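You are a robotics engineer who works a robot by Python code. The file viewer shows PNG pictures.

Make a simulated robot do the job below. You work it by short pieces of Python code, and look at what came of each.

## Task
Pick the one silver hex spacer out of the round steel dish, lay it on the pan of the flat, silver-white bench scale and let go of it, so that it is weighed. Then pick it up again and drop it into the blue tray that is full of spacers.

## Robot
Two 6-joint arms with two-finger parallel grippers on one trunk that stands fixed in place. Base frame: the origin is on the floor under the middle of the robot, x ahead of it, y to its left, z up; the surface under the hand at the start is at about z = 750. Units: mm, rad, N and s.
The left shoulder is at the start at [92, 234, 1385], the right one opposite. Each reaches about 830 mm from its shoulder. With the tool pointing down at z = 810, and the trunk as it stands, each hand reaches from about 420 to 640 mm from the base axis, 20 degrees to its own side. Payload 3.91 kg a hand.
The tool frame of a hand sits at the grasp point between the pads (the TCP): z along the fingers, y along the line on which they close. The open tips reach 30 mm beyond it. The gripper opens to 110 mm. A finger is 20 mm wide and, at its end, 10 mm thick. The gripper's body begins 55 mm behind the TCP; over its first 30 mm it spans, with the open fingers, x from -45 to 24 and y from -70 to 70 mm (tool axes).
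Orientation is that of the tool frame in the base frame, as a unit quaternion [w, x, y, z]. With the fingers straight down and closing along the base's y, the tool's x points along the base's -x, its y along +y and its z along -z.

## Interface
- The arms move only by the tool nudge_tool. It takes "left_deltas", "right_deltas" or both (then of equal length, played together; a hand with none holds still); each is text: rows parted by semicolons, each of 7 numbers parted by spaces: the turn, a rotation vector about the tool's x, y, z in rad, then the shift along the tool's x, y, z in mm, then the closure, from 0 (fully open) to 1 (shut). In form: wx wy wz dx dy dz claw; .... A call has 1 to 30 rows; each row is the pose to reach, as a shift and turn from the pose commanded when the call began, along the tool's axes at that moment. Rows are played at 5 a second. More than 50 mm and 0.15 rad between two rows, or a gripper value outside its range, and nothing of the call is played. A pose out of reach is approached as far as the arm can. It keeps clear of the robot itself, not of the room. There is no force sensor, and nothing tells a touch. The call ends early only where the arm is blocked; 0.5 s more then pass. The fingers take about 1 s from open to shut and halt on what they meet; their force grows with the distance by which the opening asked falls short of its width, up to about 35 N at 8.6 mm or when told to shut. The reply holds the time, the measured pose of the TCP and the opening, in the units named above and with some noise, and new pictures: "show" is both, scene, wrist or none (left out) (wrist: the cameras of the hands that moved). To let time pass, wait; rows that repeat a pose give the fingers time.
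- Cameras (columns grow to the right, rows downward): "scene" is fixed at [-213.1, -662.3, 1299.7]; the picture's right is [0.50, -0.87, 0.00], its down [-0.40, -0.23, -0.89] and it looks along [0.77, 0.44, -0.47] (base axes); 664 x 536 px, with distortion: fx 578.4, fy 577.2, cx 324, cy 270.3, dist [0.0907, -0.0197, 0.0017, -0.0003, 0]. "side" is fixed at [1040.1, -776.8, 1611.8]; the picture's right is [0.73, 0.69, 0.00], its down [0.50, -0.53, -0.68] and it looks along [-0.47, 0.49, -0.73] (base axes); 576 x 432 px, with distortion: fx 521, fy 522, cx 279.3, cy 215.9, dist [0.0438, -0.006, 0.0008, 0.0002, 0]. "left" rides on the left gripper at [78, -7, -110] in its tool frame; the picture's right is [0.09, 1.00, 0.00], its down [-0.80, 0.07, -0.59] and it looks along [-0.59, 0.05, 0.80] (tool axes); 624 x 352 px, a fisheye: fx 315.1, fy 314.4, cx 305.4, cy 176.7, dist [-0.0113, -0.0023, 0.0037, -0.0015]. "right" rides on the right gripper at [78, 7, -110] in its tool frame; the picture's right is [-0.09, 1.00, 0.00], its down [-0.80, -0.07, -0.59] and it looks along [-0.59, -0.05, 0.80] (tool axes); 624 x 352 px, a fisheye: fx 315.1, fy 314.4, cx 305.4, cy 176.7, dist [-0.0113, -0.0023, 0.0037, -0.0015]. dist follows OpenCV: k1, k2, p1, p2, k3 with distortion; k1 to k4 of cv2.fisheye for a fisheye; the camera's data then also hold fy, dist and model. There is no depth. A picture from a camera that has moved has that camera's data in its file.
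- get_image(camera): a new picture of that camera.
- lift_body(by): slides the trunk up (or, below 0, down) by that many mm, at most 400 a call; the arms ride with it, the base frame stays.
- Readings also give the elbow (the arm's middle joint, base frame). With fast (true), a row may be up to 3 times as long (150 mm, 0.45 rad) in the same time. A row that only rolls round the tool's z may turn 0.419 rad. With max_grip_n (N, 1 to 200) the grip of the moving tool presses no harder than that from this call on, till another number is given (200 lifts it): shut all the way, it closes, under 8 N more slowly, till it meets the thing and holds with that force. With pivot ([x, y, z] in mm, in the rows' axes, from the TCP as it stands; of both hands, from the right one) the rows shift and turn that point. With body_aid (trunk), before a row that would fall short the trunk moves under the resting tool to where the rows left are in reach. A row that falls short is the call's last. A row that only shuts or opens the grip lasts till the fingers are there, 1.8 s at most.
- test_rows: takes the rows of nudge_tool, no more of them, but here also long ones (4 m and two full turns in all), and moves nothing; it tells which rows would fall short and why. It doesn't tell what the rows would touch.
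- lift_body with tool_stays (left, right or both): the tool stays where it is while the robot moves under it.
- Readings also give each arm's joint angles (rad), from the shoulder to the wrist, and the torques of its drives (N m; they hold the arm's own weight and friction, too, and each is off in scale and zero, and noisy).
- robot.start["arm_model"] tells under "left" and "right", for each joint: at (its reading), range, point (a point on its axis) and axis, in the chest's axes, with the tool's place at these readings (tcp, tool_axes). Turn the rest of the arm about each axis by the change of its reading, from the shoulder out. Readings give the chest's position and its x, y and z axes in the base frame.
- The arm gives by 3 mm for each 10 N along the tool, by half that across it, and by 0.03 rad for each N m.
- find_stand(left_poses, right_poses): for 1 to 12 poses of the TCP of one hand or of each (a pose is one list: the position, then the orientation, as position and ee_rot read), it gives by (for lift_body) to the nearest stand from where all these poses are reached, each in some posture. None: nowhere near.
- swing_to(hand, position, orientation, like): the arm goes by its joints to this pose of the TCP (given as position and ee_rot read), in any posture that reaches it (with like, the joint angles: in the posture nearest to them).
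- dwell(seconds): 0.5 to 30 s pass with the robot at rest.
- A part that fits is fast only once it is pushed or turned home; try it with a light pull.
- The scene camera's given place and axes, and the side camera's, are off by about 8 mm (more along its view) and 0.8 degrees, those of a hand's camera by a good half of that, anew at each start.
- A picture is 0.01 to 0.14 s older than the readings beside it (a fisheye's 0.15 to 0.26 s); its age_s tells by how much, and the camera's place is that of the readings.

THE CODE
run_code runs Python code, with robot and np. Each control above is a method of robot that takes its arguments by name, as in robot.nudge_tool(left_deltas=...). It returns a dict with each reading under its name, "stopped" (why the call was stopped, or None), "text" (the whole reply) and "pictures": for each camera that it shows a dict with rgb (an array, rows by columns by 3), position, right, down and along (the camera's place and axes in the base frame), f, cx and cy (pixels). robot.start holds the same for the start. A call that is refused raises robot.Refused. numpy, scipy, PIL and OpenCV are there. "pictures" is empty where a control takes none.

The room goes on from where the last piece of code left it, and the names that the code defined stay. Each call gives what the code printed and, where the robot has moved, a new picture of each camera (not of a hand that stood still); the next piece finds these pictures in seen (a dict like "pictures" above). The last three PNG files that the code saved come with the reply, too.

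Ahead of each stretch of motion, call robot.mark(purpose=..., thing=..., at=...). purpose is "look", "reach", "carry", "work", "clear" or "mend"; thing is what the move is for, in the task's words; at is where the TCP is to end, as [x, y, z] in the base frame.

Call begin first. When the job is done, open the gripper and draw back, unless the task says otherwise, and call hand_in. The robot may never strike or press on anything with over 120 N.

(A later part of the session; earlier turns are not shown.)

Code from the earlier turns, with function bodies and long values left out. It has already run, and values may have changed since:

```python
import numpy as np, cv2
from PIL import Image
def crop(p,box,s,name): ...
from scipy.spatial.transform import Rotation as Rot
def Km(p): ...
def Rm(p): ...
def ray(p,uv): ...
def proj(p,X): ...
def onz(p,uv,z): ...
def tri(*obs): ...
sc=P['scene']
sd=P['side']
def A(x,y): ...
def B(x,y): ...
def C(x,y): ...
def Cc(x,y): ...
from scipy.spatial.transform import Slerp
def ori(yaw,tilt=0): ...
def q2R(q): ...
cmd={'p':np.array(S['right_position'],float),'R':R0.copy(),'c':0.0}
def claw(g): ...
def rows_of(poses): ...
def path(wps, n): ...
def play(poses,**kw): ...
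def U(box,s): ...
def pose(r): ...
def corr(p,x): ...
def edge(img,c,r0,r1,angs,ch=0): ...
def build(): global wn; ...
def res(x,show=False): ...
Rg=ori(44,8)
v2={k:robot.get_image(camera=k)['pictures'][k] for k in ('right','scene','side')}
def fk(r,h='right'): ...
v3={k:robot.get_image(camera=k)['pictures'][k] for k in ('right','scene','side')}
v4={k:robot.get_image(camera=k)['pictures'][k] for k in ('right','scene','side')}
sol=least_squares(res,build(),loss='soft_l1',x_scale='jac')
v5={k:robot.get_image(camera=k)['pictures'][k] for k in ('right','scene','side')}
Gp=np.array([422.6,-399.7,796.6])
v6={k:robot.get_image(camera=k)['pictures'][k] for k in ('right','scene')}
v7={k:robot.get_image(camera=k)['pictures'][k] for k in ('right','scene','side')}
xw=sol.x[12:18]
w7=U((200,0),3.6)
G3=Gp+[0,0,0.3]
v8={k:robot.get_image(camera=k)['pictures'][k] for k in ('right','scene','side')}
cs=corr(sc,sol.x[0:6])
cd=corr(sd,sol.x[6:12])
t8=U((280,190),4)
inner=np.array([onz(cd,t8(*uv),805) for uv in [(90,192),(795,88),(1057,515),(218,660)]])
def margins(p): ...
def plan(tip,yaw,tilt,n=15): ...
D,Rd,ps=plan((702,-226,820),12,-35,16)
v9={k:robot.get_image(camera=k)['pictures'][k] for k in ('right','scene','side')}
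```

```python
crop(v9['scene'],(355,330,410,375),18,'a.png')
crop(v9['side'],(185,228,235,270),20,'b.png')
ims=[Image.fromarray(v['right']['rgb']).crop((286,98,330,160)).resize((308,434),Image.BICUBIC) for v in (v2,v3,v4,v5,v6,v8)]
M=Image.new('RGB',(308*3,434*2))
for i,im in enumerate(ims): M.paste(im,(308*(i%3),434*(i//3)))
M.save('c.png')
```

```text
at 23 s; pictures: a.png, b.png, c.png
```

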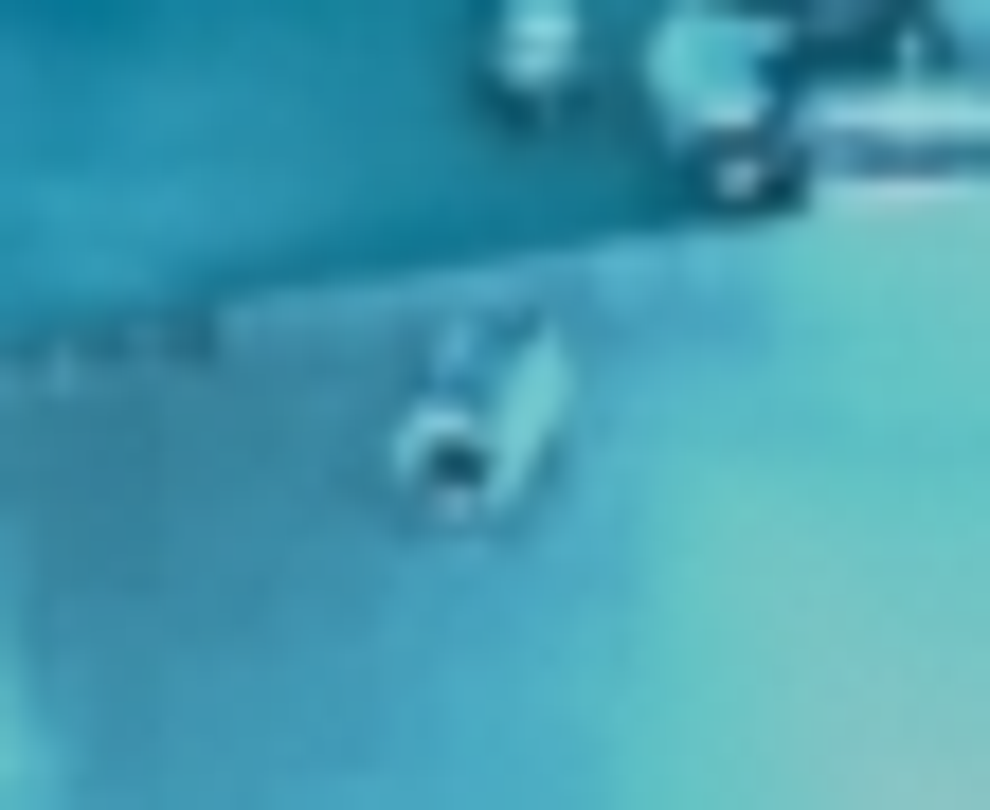

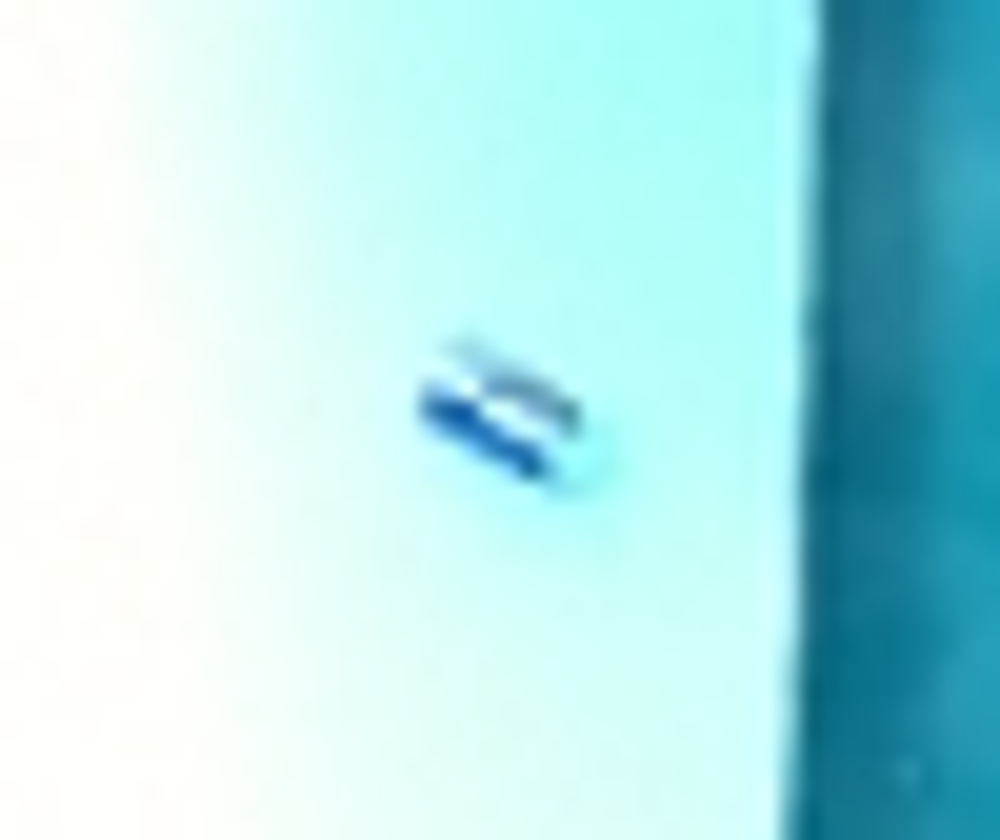

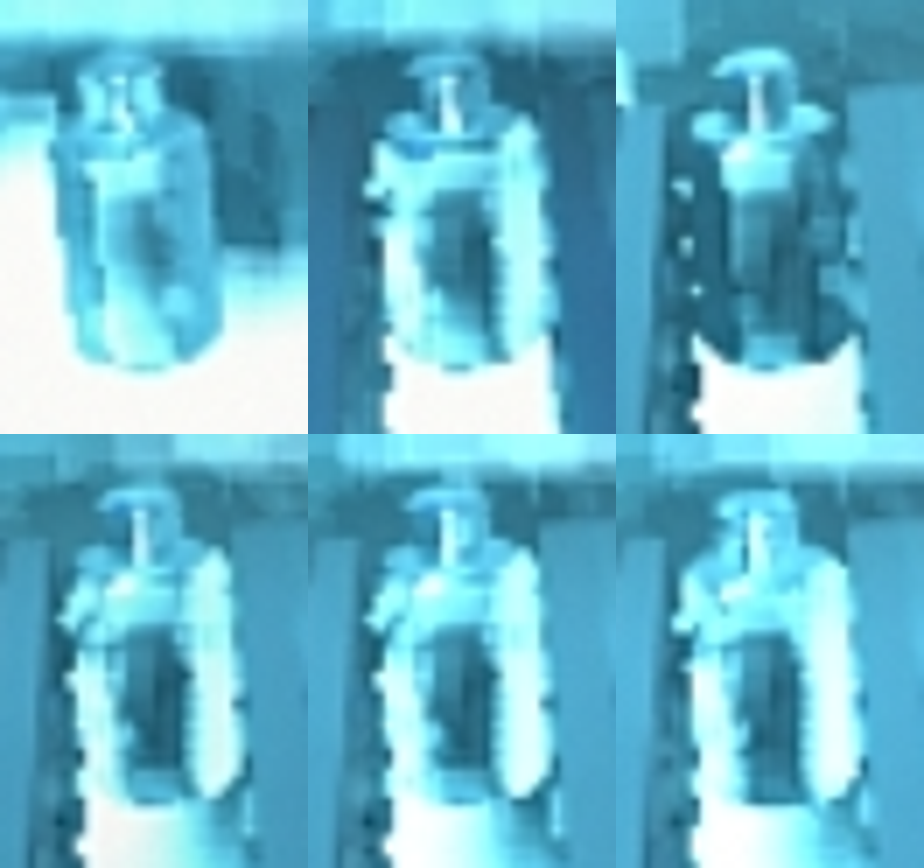

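```python
sa=U((355,330),18); sb=U((185,228),20)
print(tri((cs,sa(483,415)),(cd,sb(503,415))))
z=772
a=onz(cs,sa(450,460),z);b=onz(cs,sa(515,365),z);print(a,b,np.degrees(np.arctan2(*(b-a)[1::-1])))
a=onz(cd,sb(425,400),z);b=onz(cd,sb(545,470),z);print(a,b,np.degrees(np.arctan2(*(b-a)[1::-1])))
print(onz(cs,sa(483,415),z),onz(cd,sb(503,415),z))
print('check with earlier place',onz(cs,U((350,330),12)(447,552),z))
```

```text
(array([ 464.8, -370.6,  772.7]), [0.0, 0.0])
[ 458.22399548 -370.56415969  772.        ] [ 473.865144   -369.47475238  772.        ] 3.9842214919275647
[ 456.82607044 -374.56130602  772.        ] [ 473.00700961 -372.32305389  772.        ] 7.875545651533473
[ 465.67570516 -370.21827487  772.        ] [ 464.30935649 -370.36634104  772.        ]
check with earlier place [ 417.39586241 -401.56572092  772.        ]
at 23 s; pictures: none, as the robot has not moved
```

```python
Rv=ori(5,0); Gv=np.array([465,-370.3,798.3])+[2.4,-0.3,-2.4]
p0=cmd['p'].copy(); sl=Slerp([0,1],Rot.from_matrix([cmd['R'],Rv])); f=lambda s: sl(s).as_matrix()
robot.mark(purpose='mend',thing='silver hex spacer that slipped back onto the pan',at=[float(x) for x in Gv.round(0)])
ps=path([(p0+[-65,-35,26],f(.3),claw(20)),(Gv+[50,33,70],f(.85),claw(32)),(Gv+[0,0,26],Rv,claw(32))],13)
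for p,R,_ in ps: print((p+30*R[:,2]).round(0),end=' ')
r10=play(ps)
v10={k:robot.get_image(camera=k)['pictures'][k] for k in ('right','scene','side')}
crop(v10['right'],(240,50,380,180),8,'a.png')
crop(v10['scene'],(345,295,425,375),12,'b.png')
```

```text
[ 693. -230.  825.] [ 678. -237.  831.] [ 660. -247.  839.] [ 639. -258.  843.] [ 615. -273.  843.] [ 590. -290.  841.] [ 564. -308.  840.] [ 539. -325.  838.] [ 518. -339.  836.] [ 500. -350.  827.] [ 485. -360.  813.] [ 474. -366.  800.] [ 467. -371.  792.] stopped None t 27.1 pos [464.6, -370.4, 824.4] cmd [ 467.4 -370.6  821.9] rot err [-0.     0.002 -0.001] gap 31.9
joints [0.208, 0.337, 0.0, 1.262, 0.337, -1.478, -0.138] tq [9.27, 4.57, -0.05, 4.77, -0.16, -0.01, 0.03] elbow [172.2, -348.9, 1061.7] chest [6.3, -0.8, 1380.4]
at 27 s; pictures: scene, right, side, a.png, b.png
```

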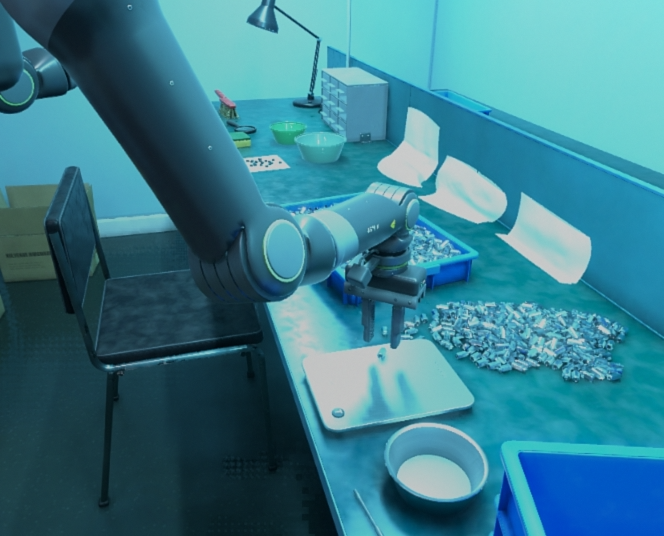

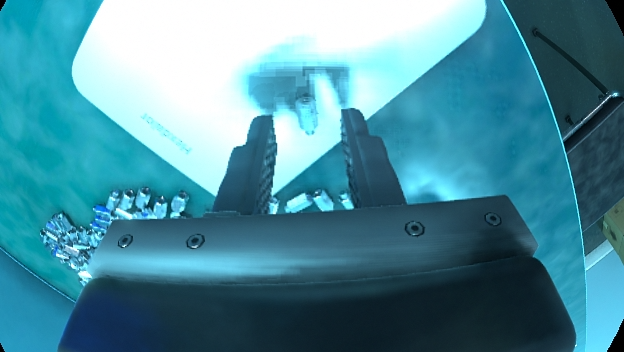

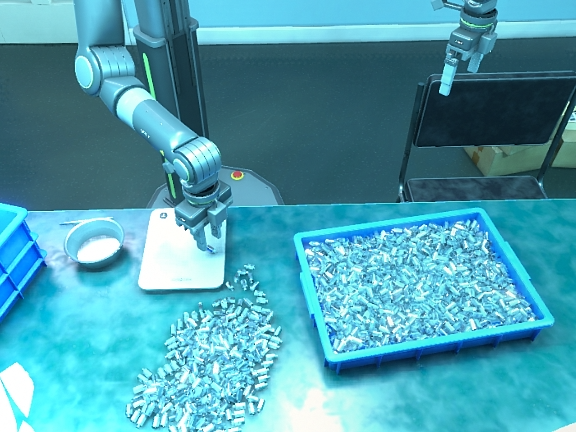

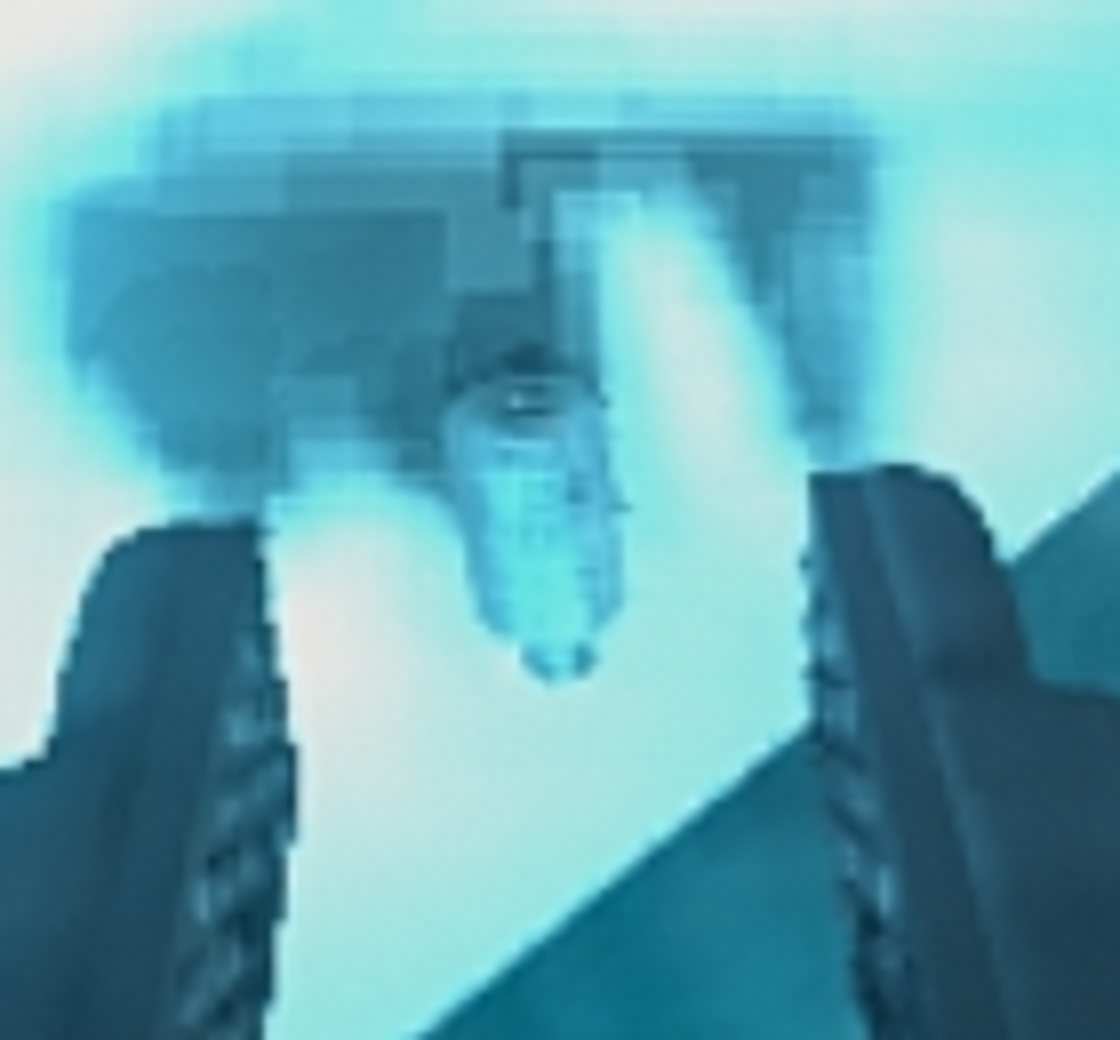

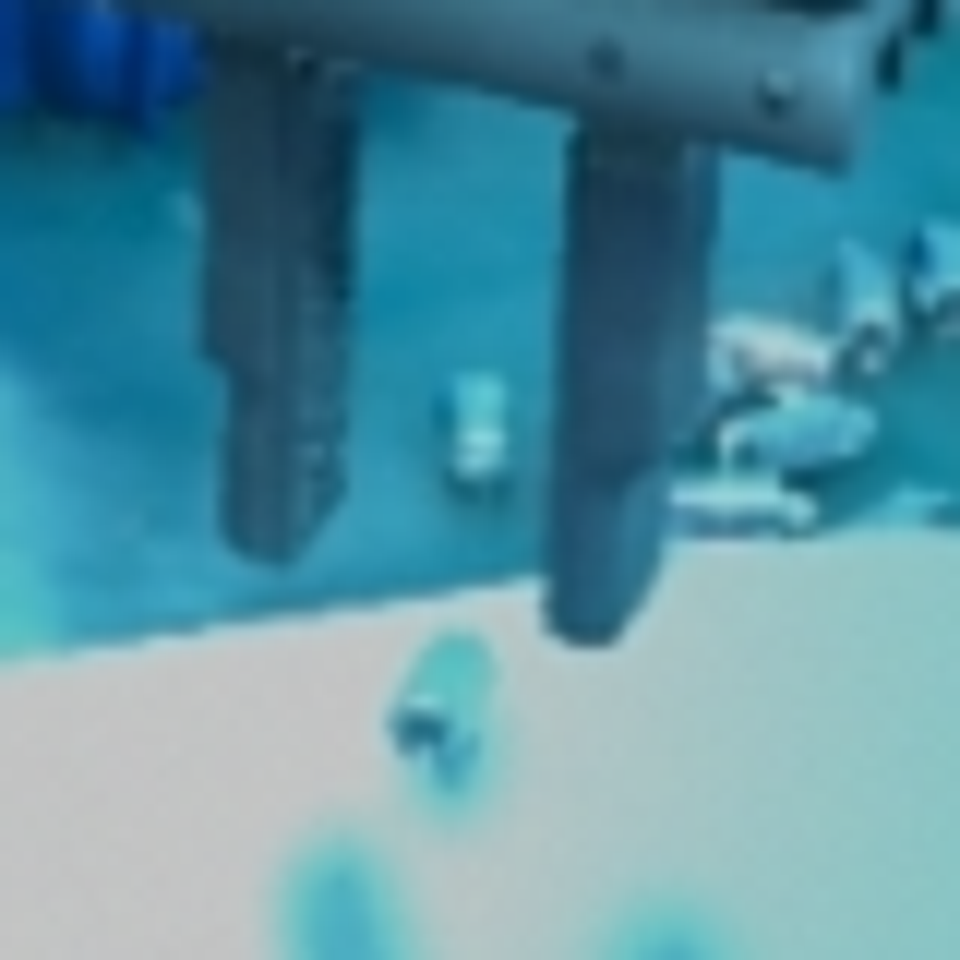

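```python
w10=U((240,50),8); cw=corr(v10['right'],xw)
a=onz(cw,w10(525,402),773);b=onz(cw,w10(553,612),773); m=(a+b)/2
p,R=pose(r10); yaw=np.degrees(np.arctan2(*(b-a)[1::-1]))
print(a,b,yaw,'in tool',R.T@(m-p))
d=m-(p+R[:,2]*(773-p[2])/R[2,2]); print(d)
d=np.clip(d,-4,4)
Rv=ori(float(np.clip(yaw,2,9)),0); Gv=np.array([cmd['p'][0]+d[0],cmd['p'][1]+d[1],795.6])
robot.mark(purpose='mend',thing='silver hex spacer that slipped back onto the pan',at=[float(x) for x in Gv.round(0)])
r11=play(path([(Gv,Rv,claw(26))],4)+[(Gv,Rv,1.)],max_grip_n=22)
v11={k:robot.get_image(camera=k)['pictures'][k] for k in ('right','scene','side')}
crop(v11['right'],(240,60,380,190),8,'a.png')
crop(v11['scene'],(345,295,425,375),12,'b.png')
crop(v11['side'],(140,195,240,275),10,'c.png')
```

```text
[ 455.96893137 -369.79348891  773.        ] [ 472.36331949 -367.78740984  773.        ] 6.976247117874237 in tool [ 0.18798248  1.63693973 51.40062248]
[-0.3311708   1.61407412  0.        ]
stopped None t 29.7 pos [464.4, -369.3, 797.7] cmd [ 467.1 -369.   795.6] rot err [-0.004 -0.    -0.   ] gap 10.8
joints [0.22, 0.318, 0.0, 1.159, 0.325, -1.389, -0.195] tq [9.17, 5.32, -0.13, 4.32, 0.0, 0.01, 0.01] elbow [179.9, -342.7, 1060.6] chest [6.3, -0.7, 1380.4]
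at 30 s; pictures: scene, right, side, a.png, b.png, c.png
```

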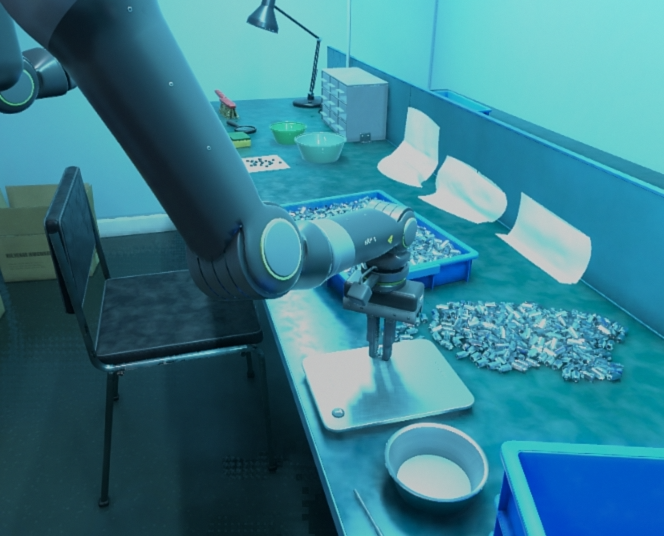

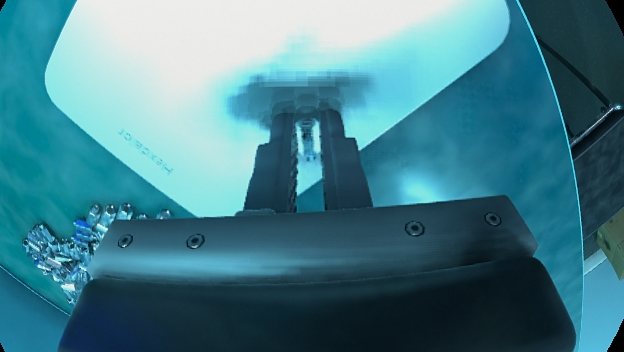

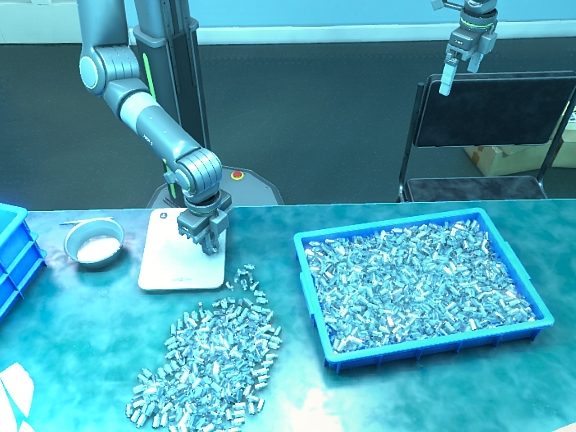

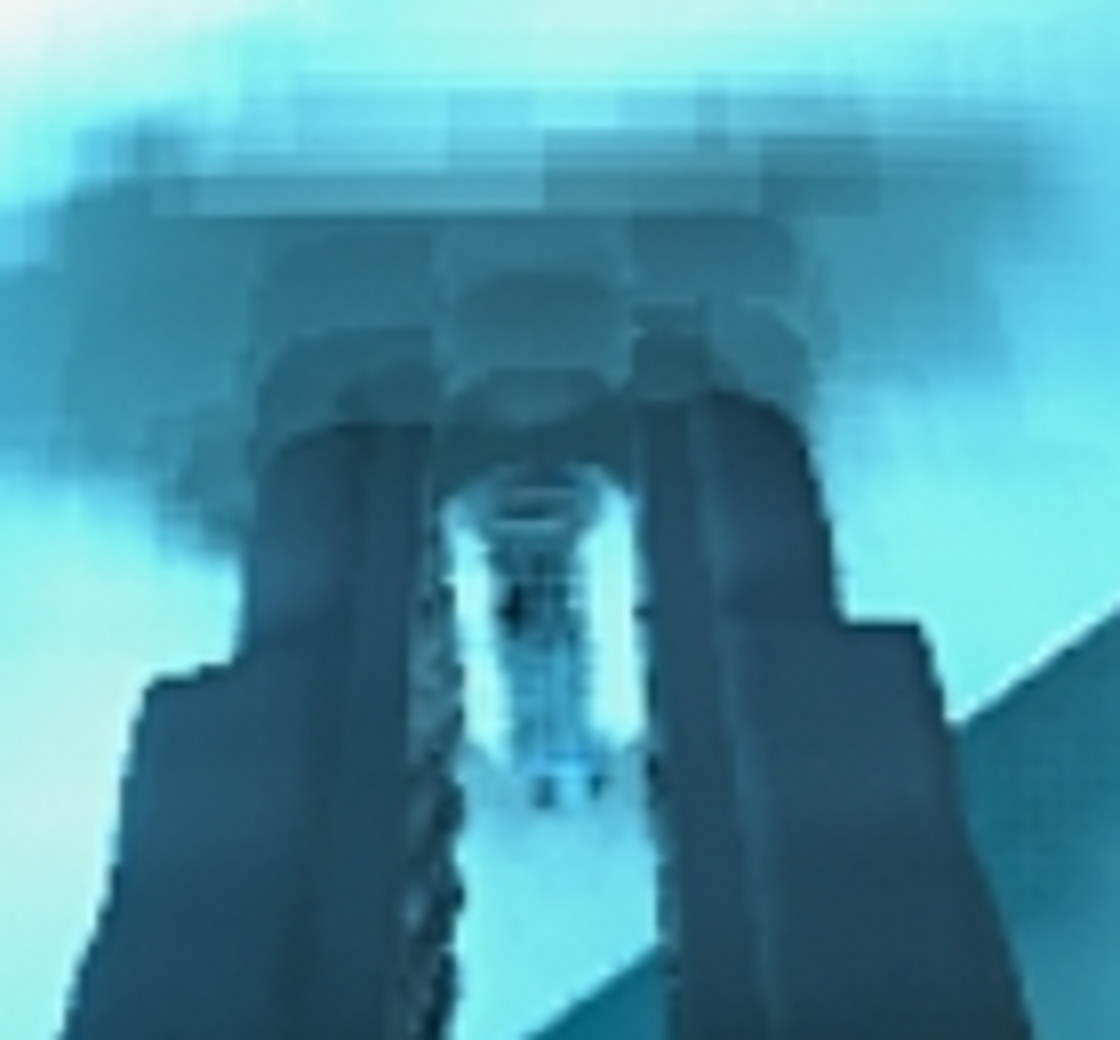

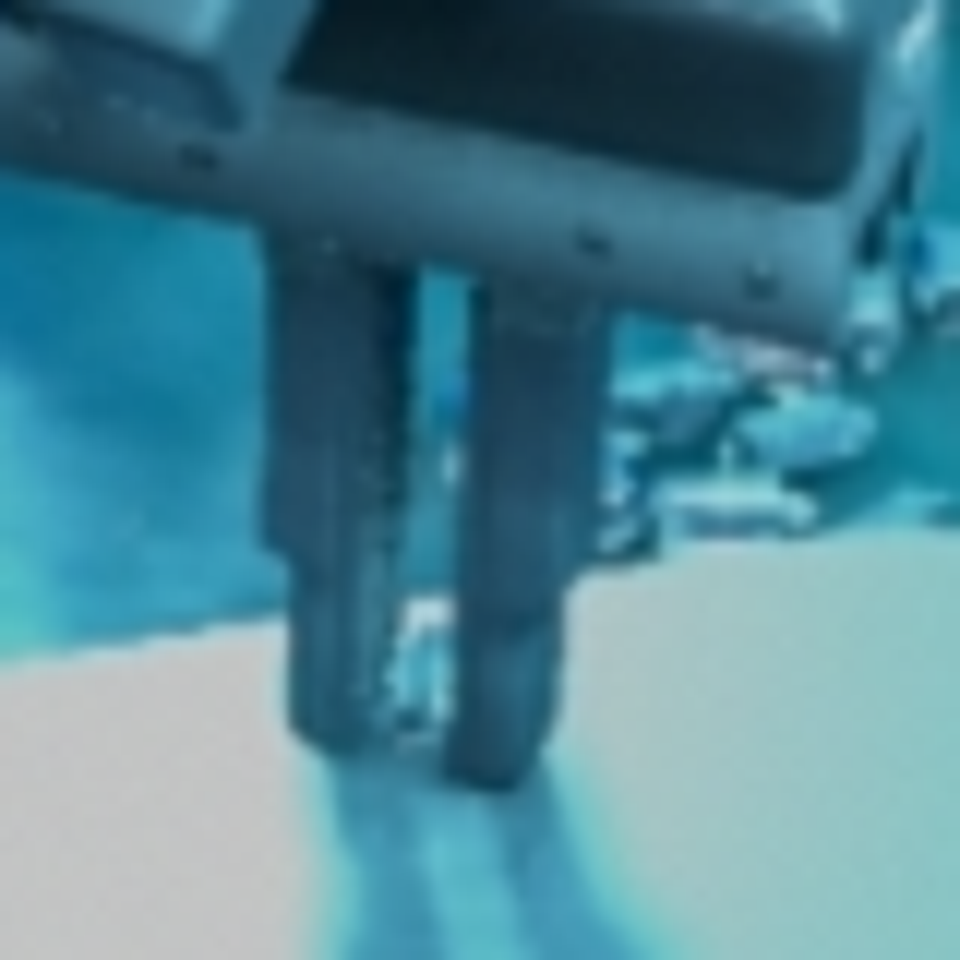

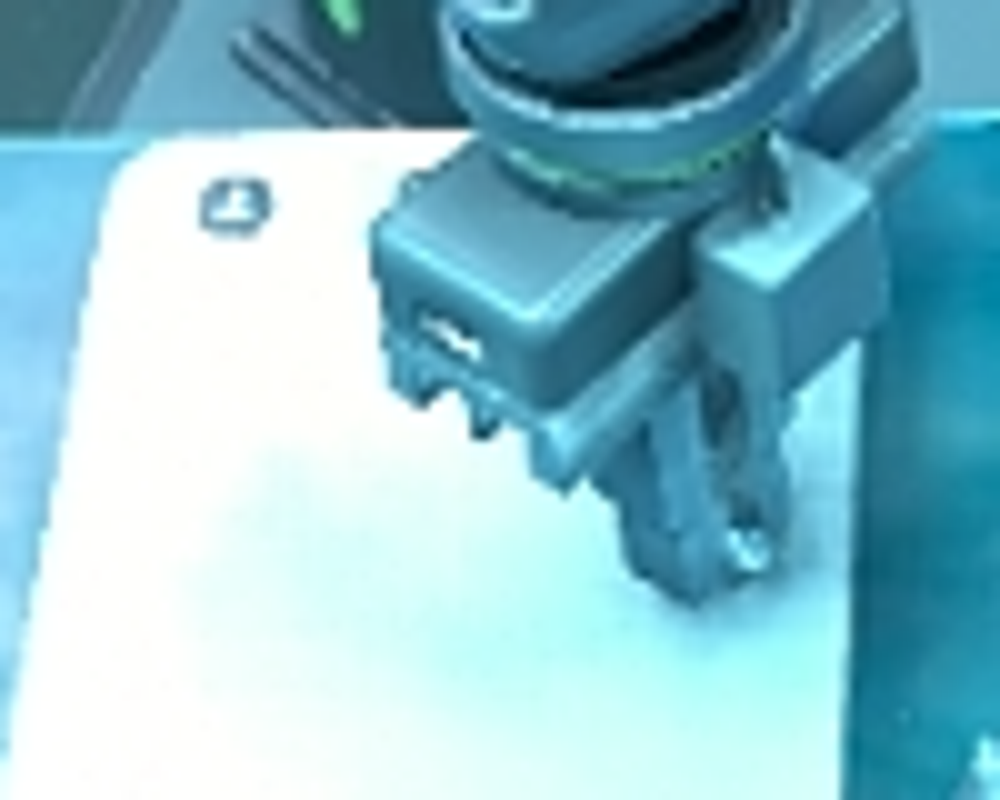

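```python
robot.mark(purpose='carry',thing='silver hex spacer to the blue tray full of spacers',at=[float(x) for x in D.round(0)])
r12=play(path([(Gv+[4,3,52],Rv,1.)],6))
v12={k:robot.get_image(camera=k)['pictures'][k] for k in ('right','scene','side')}
ims=[Image.fromarray(v['right']['rgb']).crop((280,100,336,172)).resize((504,648),Image.BICUBIC) for v in (v11,v12)]
M=Image.new('RGB',(1008,648))
for i,im in enumerate(ims): M.paste(im,(504*i,0))
M.save('c.png')
```

```text
stopped None t 31.4 pos [468.7, -365.5, 849.4] cmd [ 471.1 -366.   847.6] rot err [0.002 0.    0.002] gap 10.8
joints [0.209, 0.347, 0.0, 1.349, 0.346, -1.56, -0.143] tq [9.59, 4.93, 0.06, 4.64, -0.15, -0.05, 0.02] elbow [175.5, -350.9, 1064.3] chest [6.3, -0.8, 1380.4]
at 31 s; pictures: scene, right, side, c.png
```

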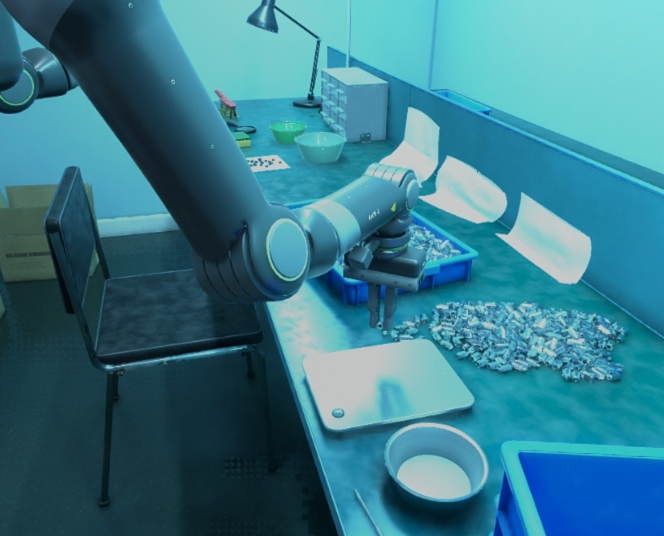

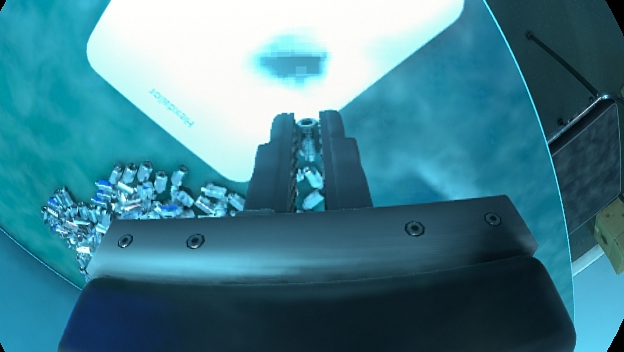

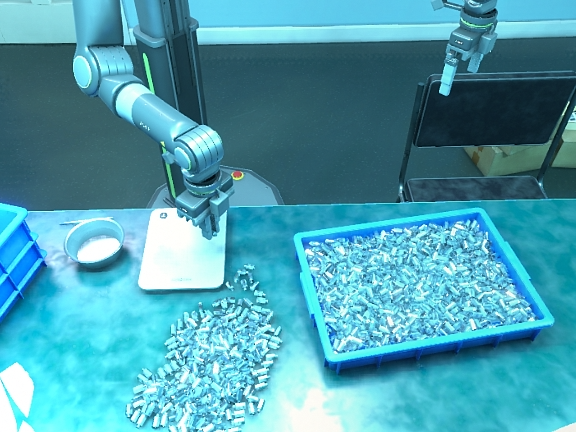

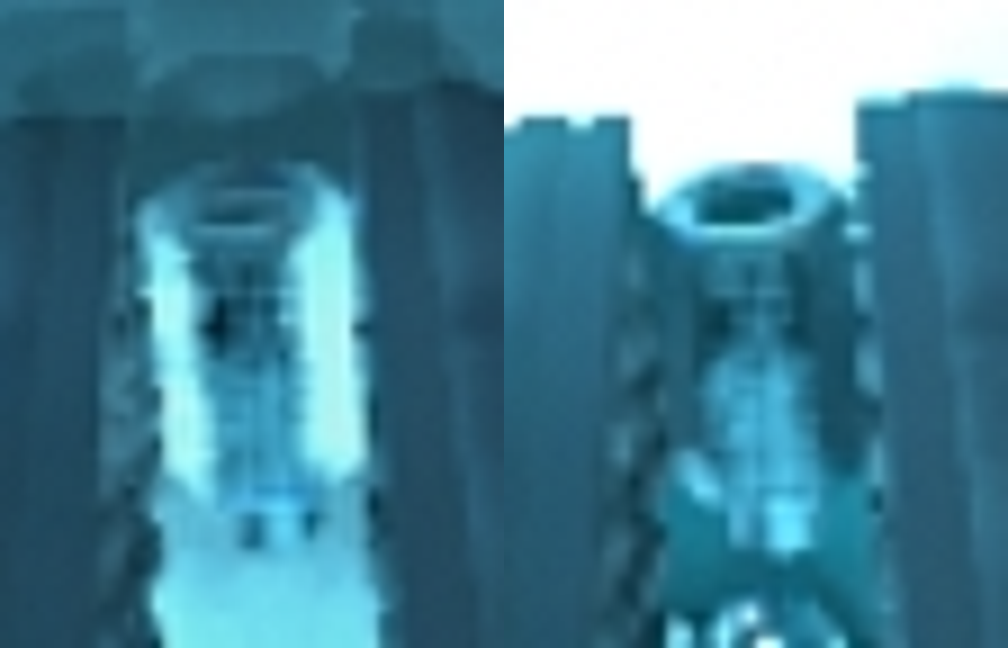

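```python
Rd=ori(7,-32); D=np.array([702,-226,815.])-30*Rd[:,2]
p0=cmd['p'].copy(); sl=Slerp([0,1],Rot.from_matrix([cmd['R'],Rd])); f=lambda s: sl(s).as_matrix()
ps=path([(p0+[55,42,16],f(.2),1.),(D+[-65,-30,20],f(.72),1.),(D,Rd,1.)],13)
for p,R,_ in ps: print((p+30*R[:,2]).round(0),end=' ')
t=robot.test_rows(right_deltas=rows_of(ps))['text']; print(t)
assert 'every row is in reach' in t
robot.mark(purpose='carry',thing='silver hex spacer to the blue tray full of spacers',at=[float(x) for x in D.round(0)])
r13=play(ps)
v13={k:robot.get_image(camera=k)['pictures'][k] for k in ('right','scene','side')}
crop(v13['right'],(200,20,420,200),5,'a.png')
crop(v13['side'],(290,200,400,310),8,'b.png')
```

```text
[ 479. -360.  821.] [ 491. -351.  826.] [ 507. -340.  831.] [ 526. -326.  834.] [ 547. -311.  834.] [ 570. -295.  834.] [ 594. -280.  834.] [ 617. -265.  833.] [ 640. -253.  832.] [ 661. -243.  828.] [ 679. -235.  823.] [ 693. -230.  818.] [ 702. -226.  815.] every row is in reach
stopped None t 34.6 pos [685.5, -226.5, 841.6] cmd [ 686.2 -227.9  840.4] rot err [-0.004  0.     0.003] gap 10.8
joints [0.623, 0.099, 0.0, 0.663, 0.197, -0.714, -0.108] tq [14.79, 2.49, -0.07, 5.02, 0.0, 0.47, 0.01] elbow [306.4, -250.5, 1110.3] chest [6.7, -0.3, 1379.4]
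at 35 s; pictures: scene, right, side, a.png, b.png
```

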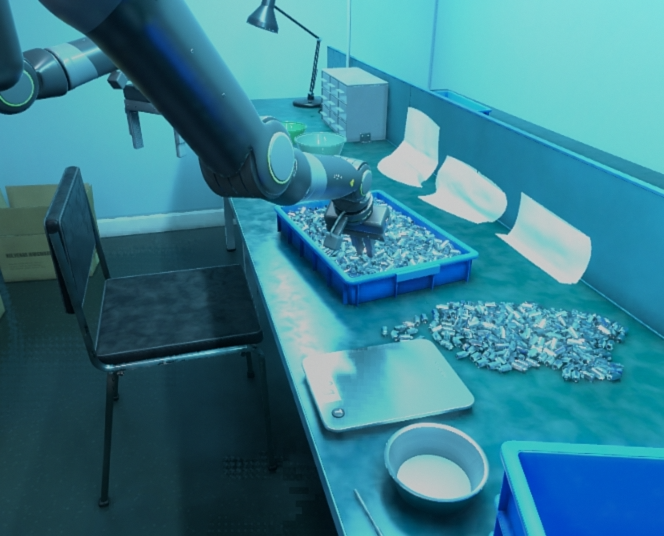

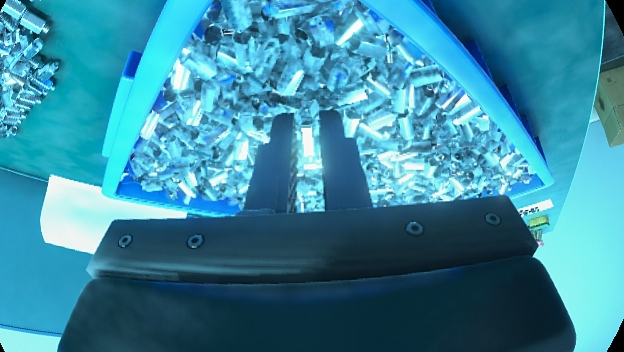

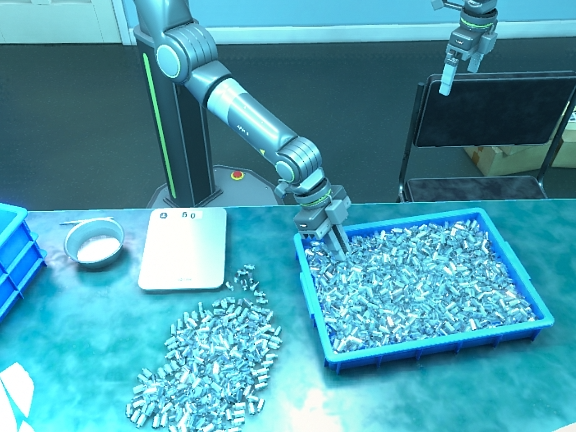

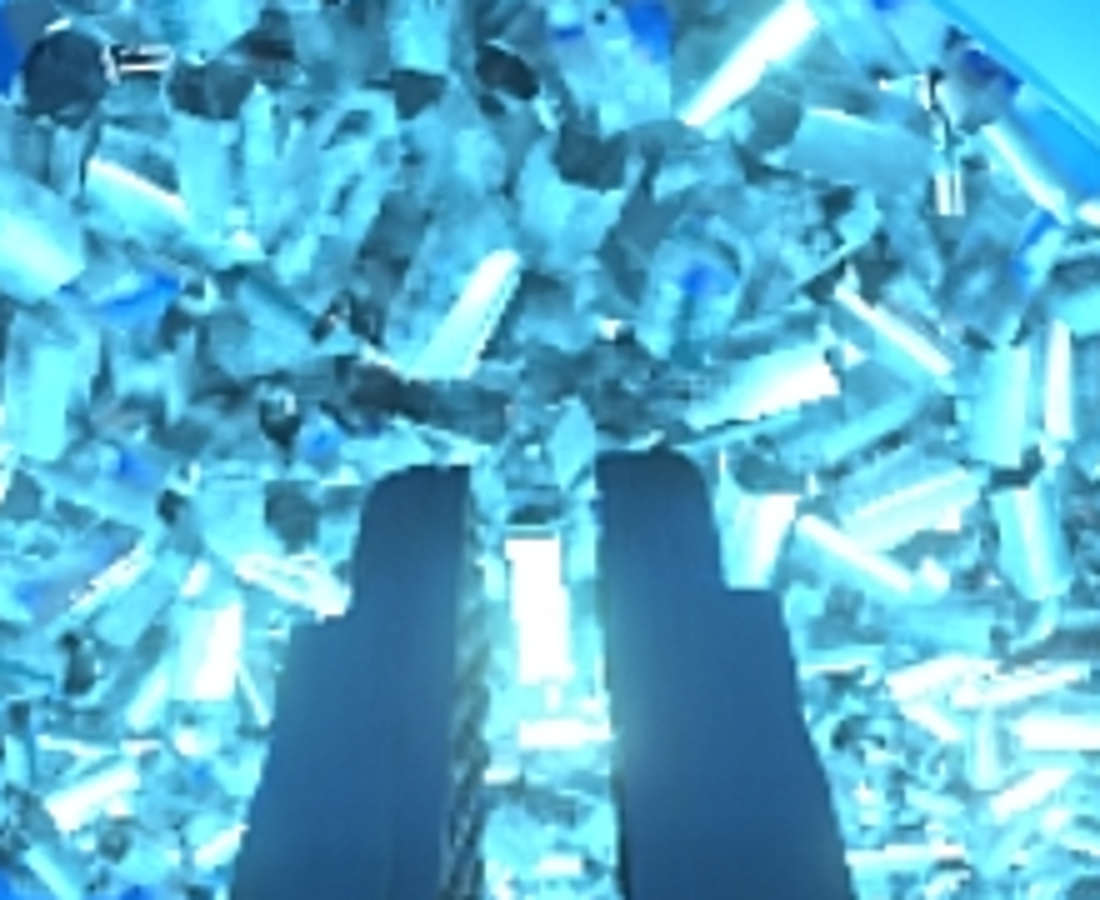

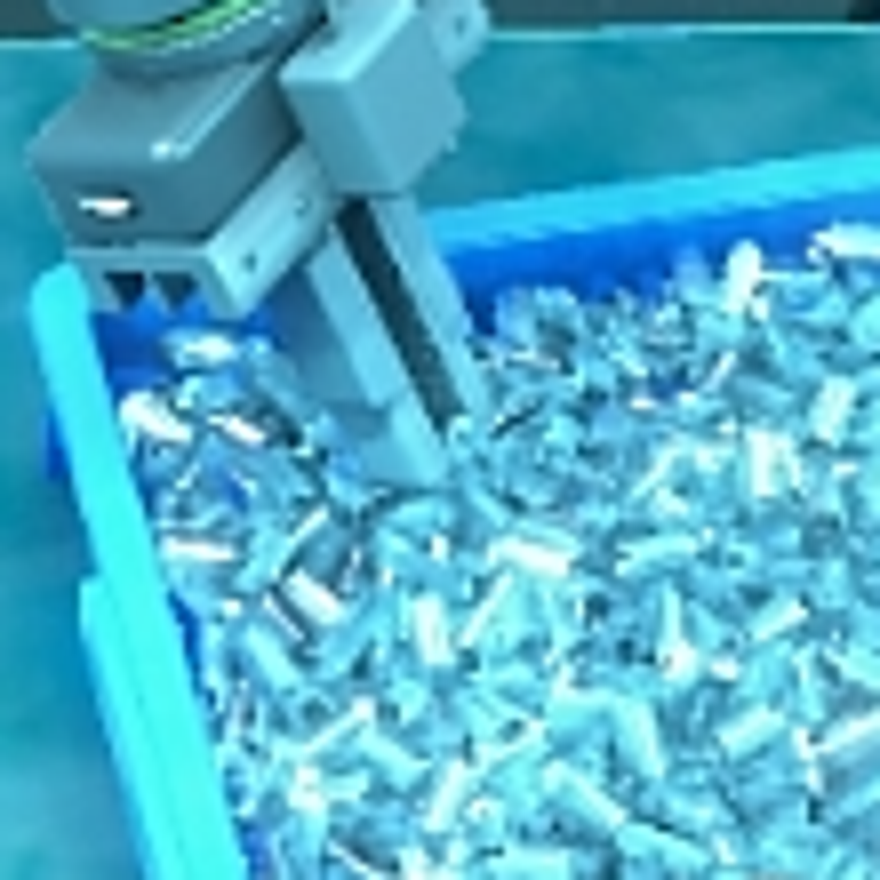

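```python
robot.mark(purpose='clear',thing='silver hex spacer, dropped into the blue tray',at=[float(x) for x in D.round(0)])
r14=play([(D,Rd,claw(50))])
v14={k:robot.get_image(camera=k)['pictures'][k] for k in ('right','scene','side')}
crop(v14['right'],(200,20,420,200),5,'a.png')
crop(v14['side'],(290,200,400,310),8,'b.png')
```

```text
stopped None t 36.4 pos [682.0, -227.9, 841.0] cmd [ 686.2 -227.9  840.4] rot err [-0.004  0.002  0.003] gap 50.1
joints [0.614, 0.101, 0.0, 0.681, 0.197, -0.724, -0.108] tq [15.41, 2.42, -0.05, 4.94, -0.02, 0.59, 0.05] elbow [304.8, -247.9, 1108.6] chest [6.8, -0.2, 1379.4]
at 36 s; pictures: scene, right, side, a.png, b.png
```

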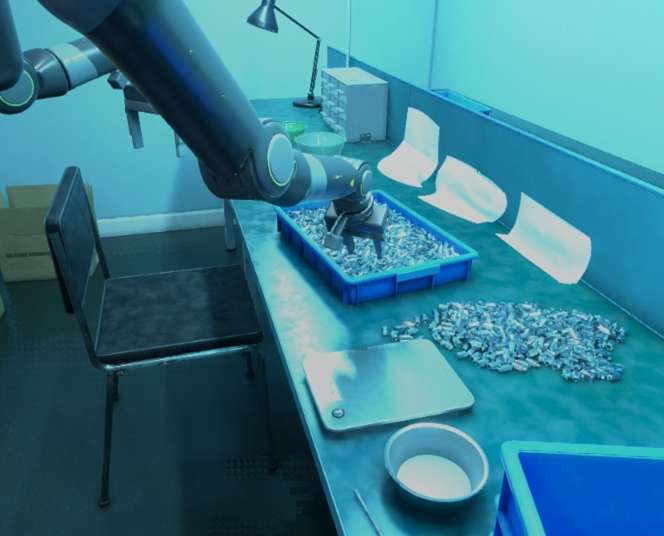

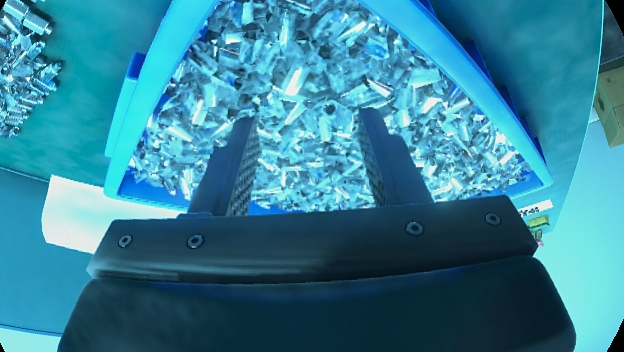

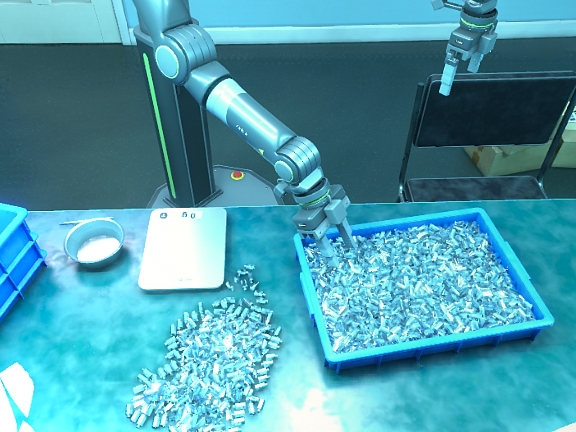

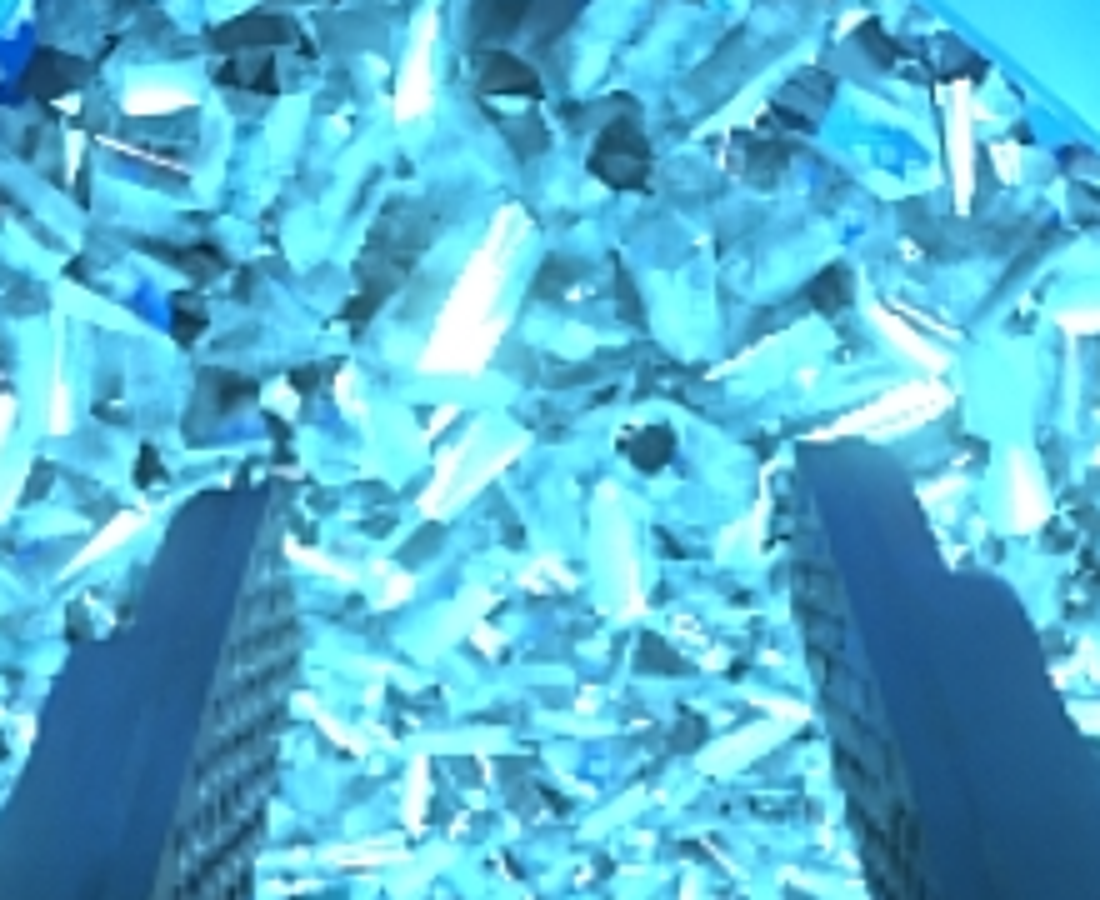

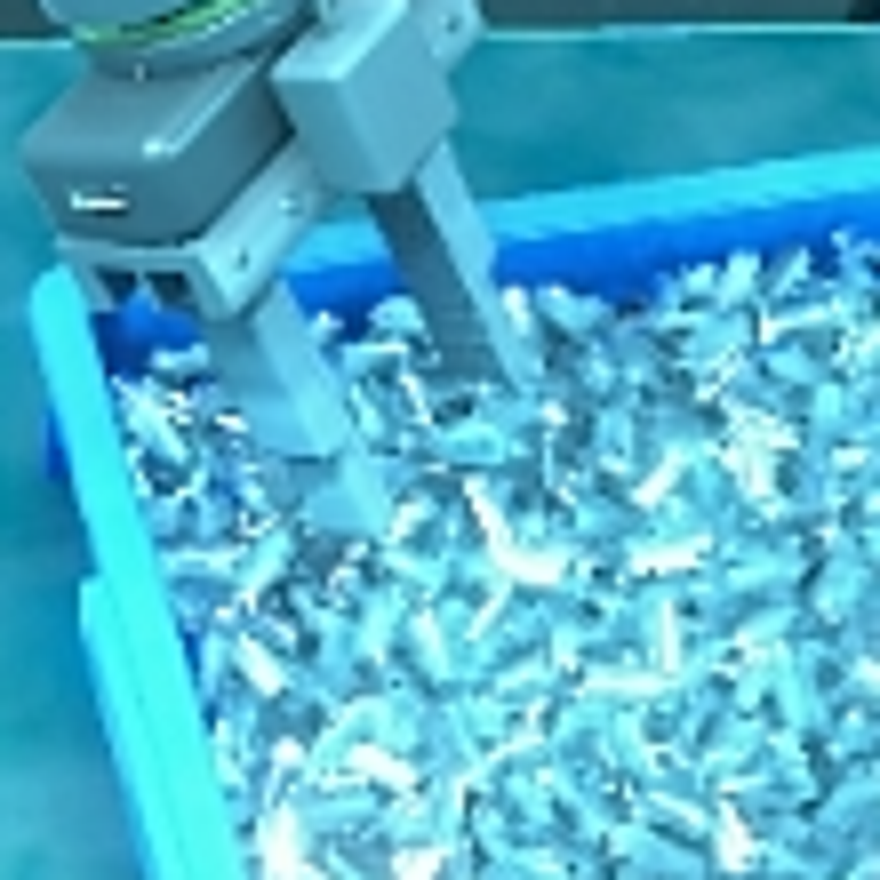

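```python
Re=ori(7,-15); E=np.array([590,-250,975.])
robot.mark(purpose='clear',thing='blue tray with the spacer in it',at=[float(x) for x in E])
ps=path([(D-45*Rd[:,2],ori(7,-29),claw(80)),(E,Re,0.)],8)
r15=play(ps)
v15={k:robot.get_image(camera=k)['pictures'][k] for k in ('right','scene','side')}
crop(v15['right'],(170,0,450,220),4,'a.png')
ims=[Image.fromarray(v['rgb']).crop((40,190,420,432)).resize((950,605),Image.BICUBIC) for v in (sd,v15['side'])]
M=Image.new('RGB',(950,1210))
for i,im in enumerate(ims): M.paste(im,(0,605*i))
M.save('b.png')
crop(v14['right'],(300,85,370,150),12,'c.png')
cw=corr(v14['right'],xw); X=onz(cw,U((200,20),5)(680,470),800); print(X,margins(X),proj(corr(v15['right'],xw),X),proj(cd,X))
```

```text
stopped None t 39.3 pos [588.0, -249.8, 976.9] cmd [ 590. -250.  975.] rot err [-0.002  0.002  0.003] gap 109.5
joints [0.45, 0.164, 0.0, 1.497, 0.19, -1.67, -0.012] tq [13.2, 2.74, -0.02, 4.94, 0.02, 0.3, 0.05] elbow [256.8, -280.3, 1080.2] chest [6.5, -0.3, 1379.4]
[ 705.35248823 -208.07001479  800.        ] [64, 299, 201, 85] [[336.80685556 112.68338841]] [[350.31450933 257.09613601]]
at 39 s; pictures: scene, right, side, a.png, b.png, c.png
```

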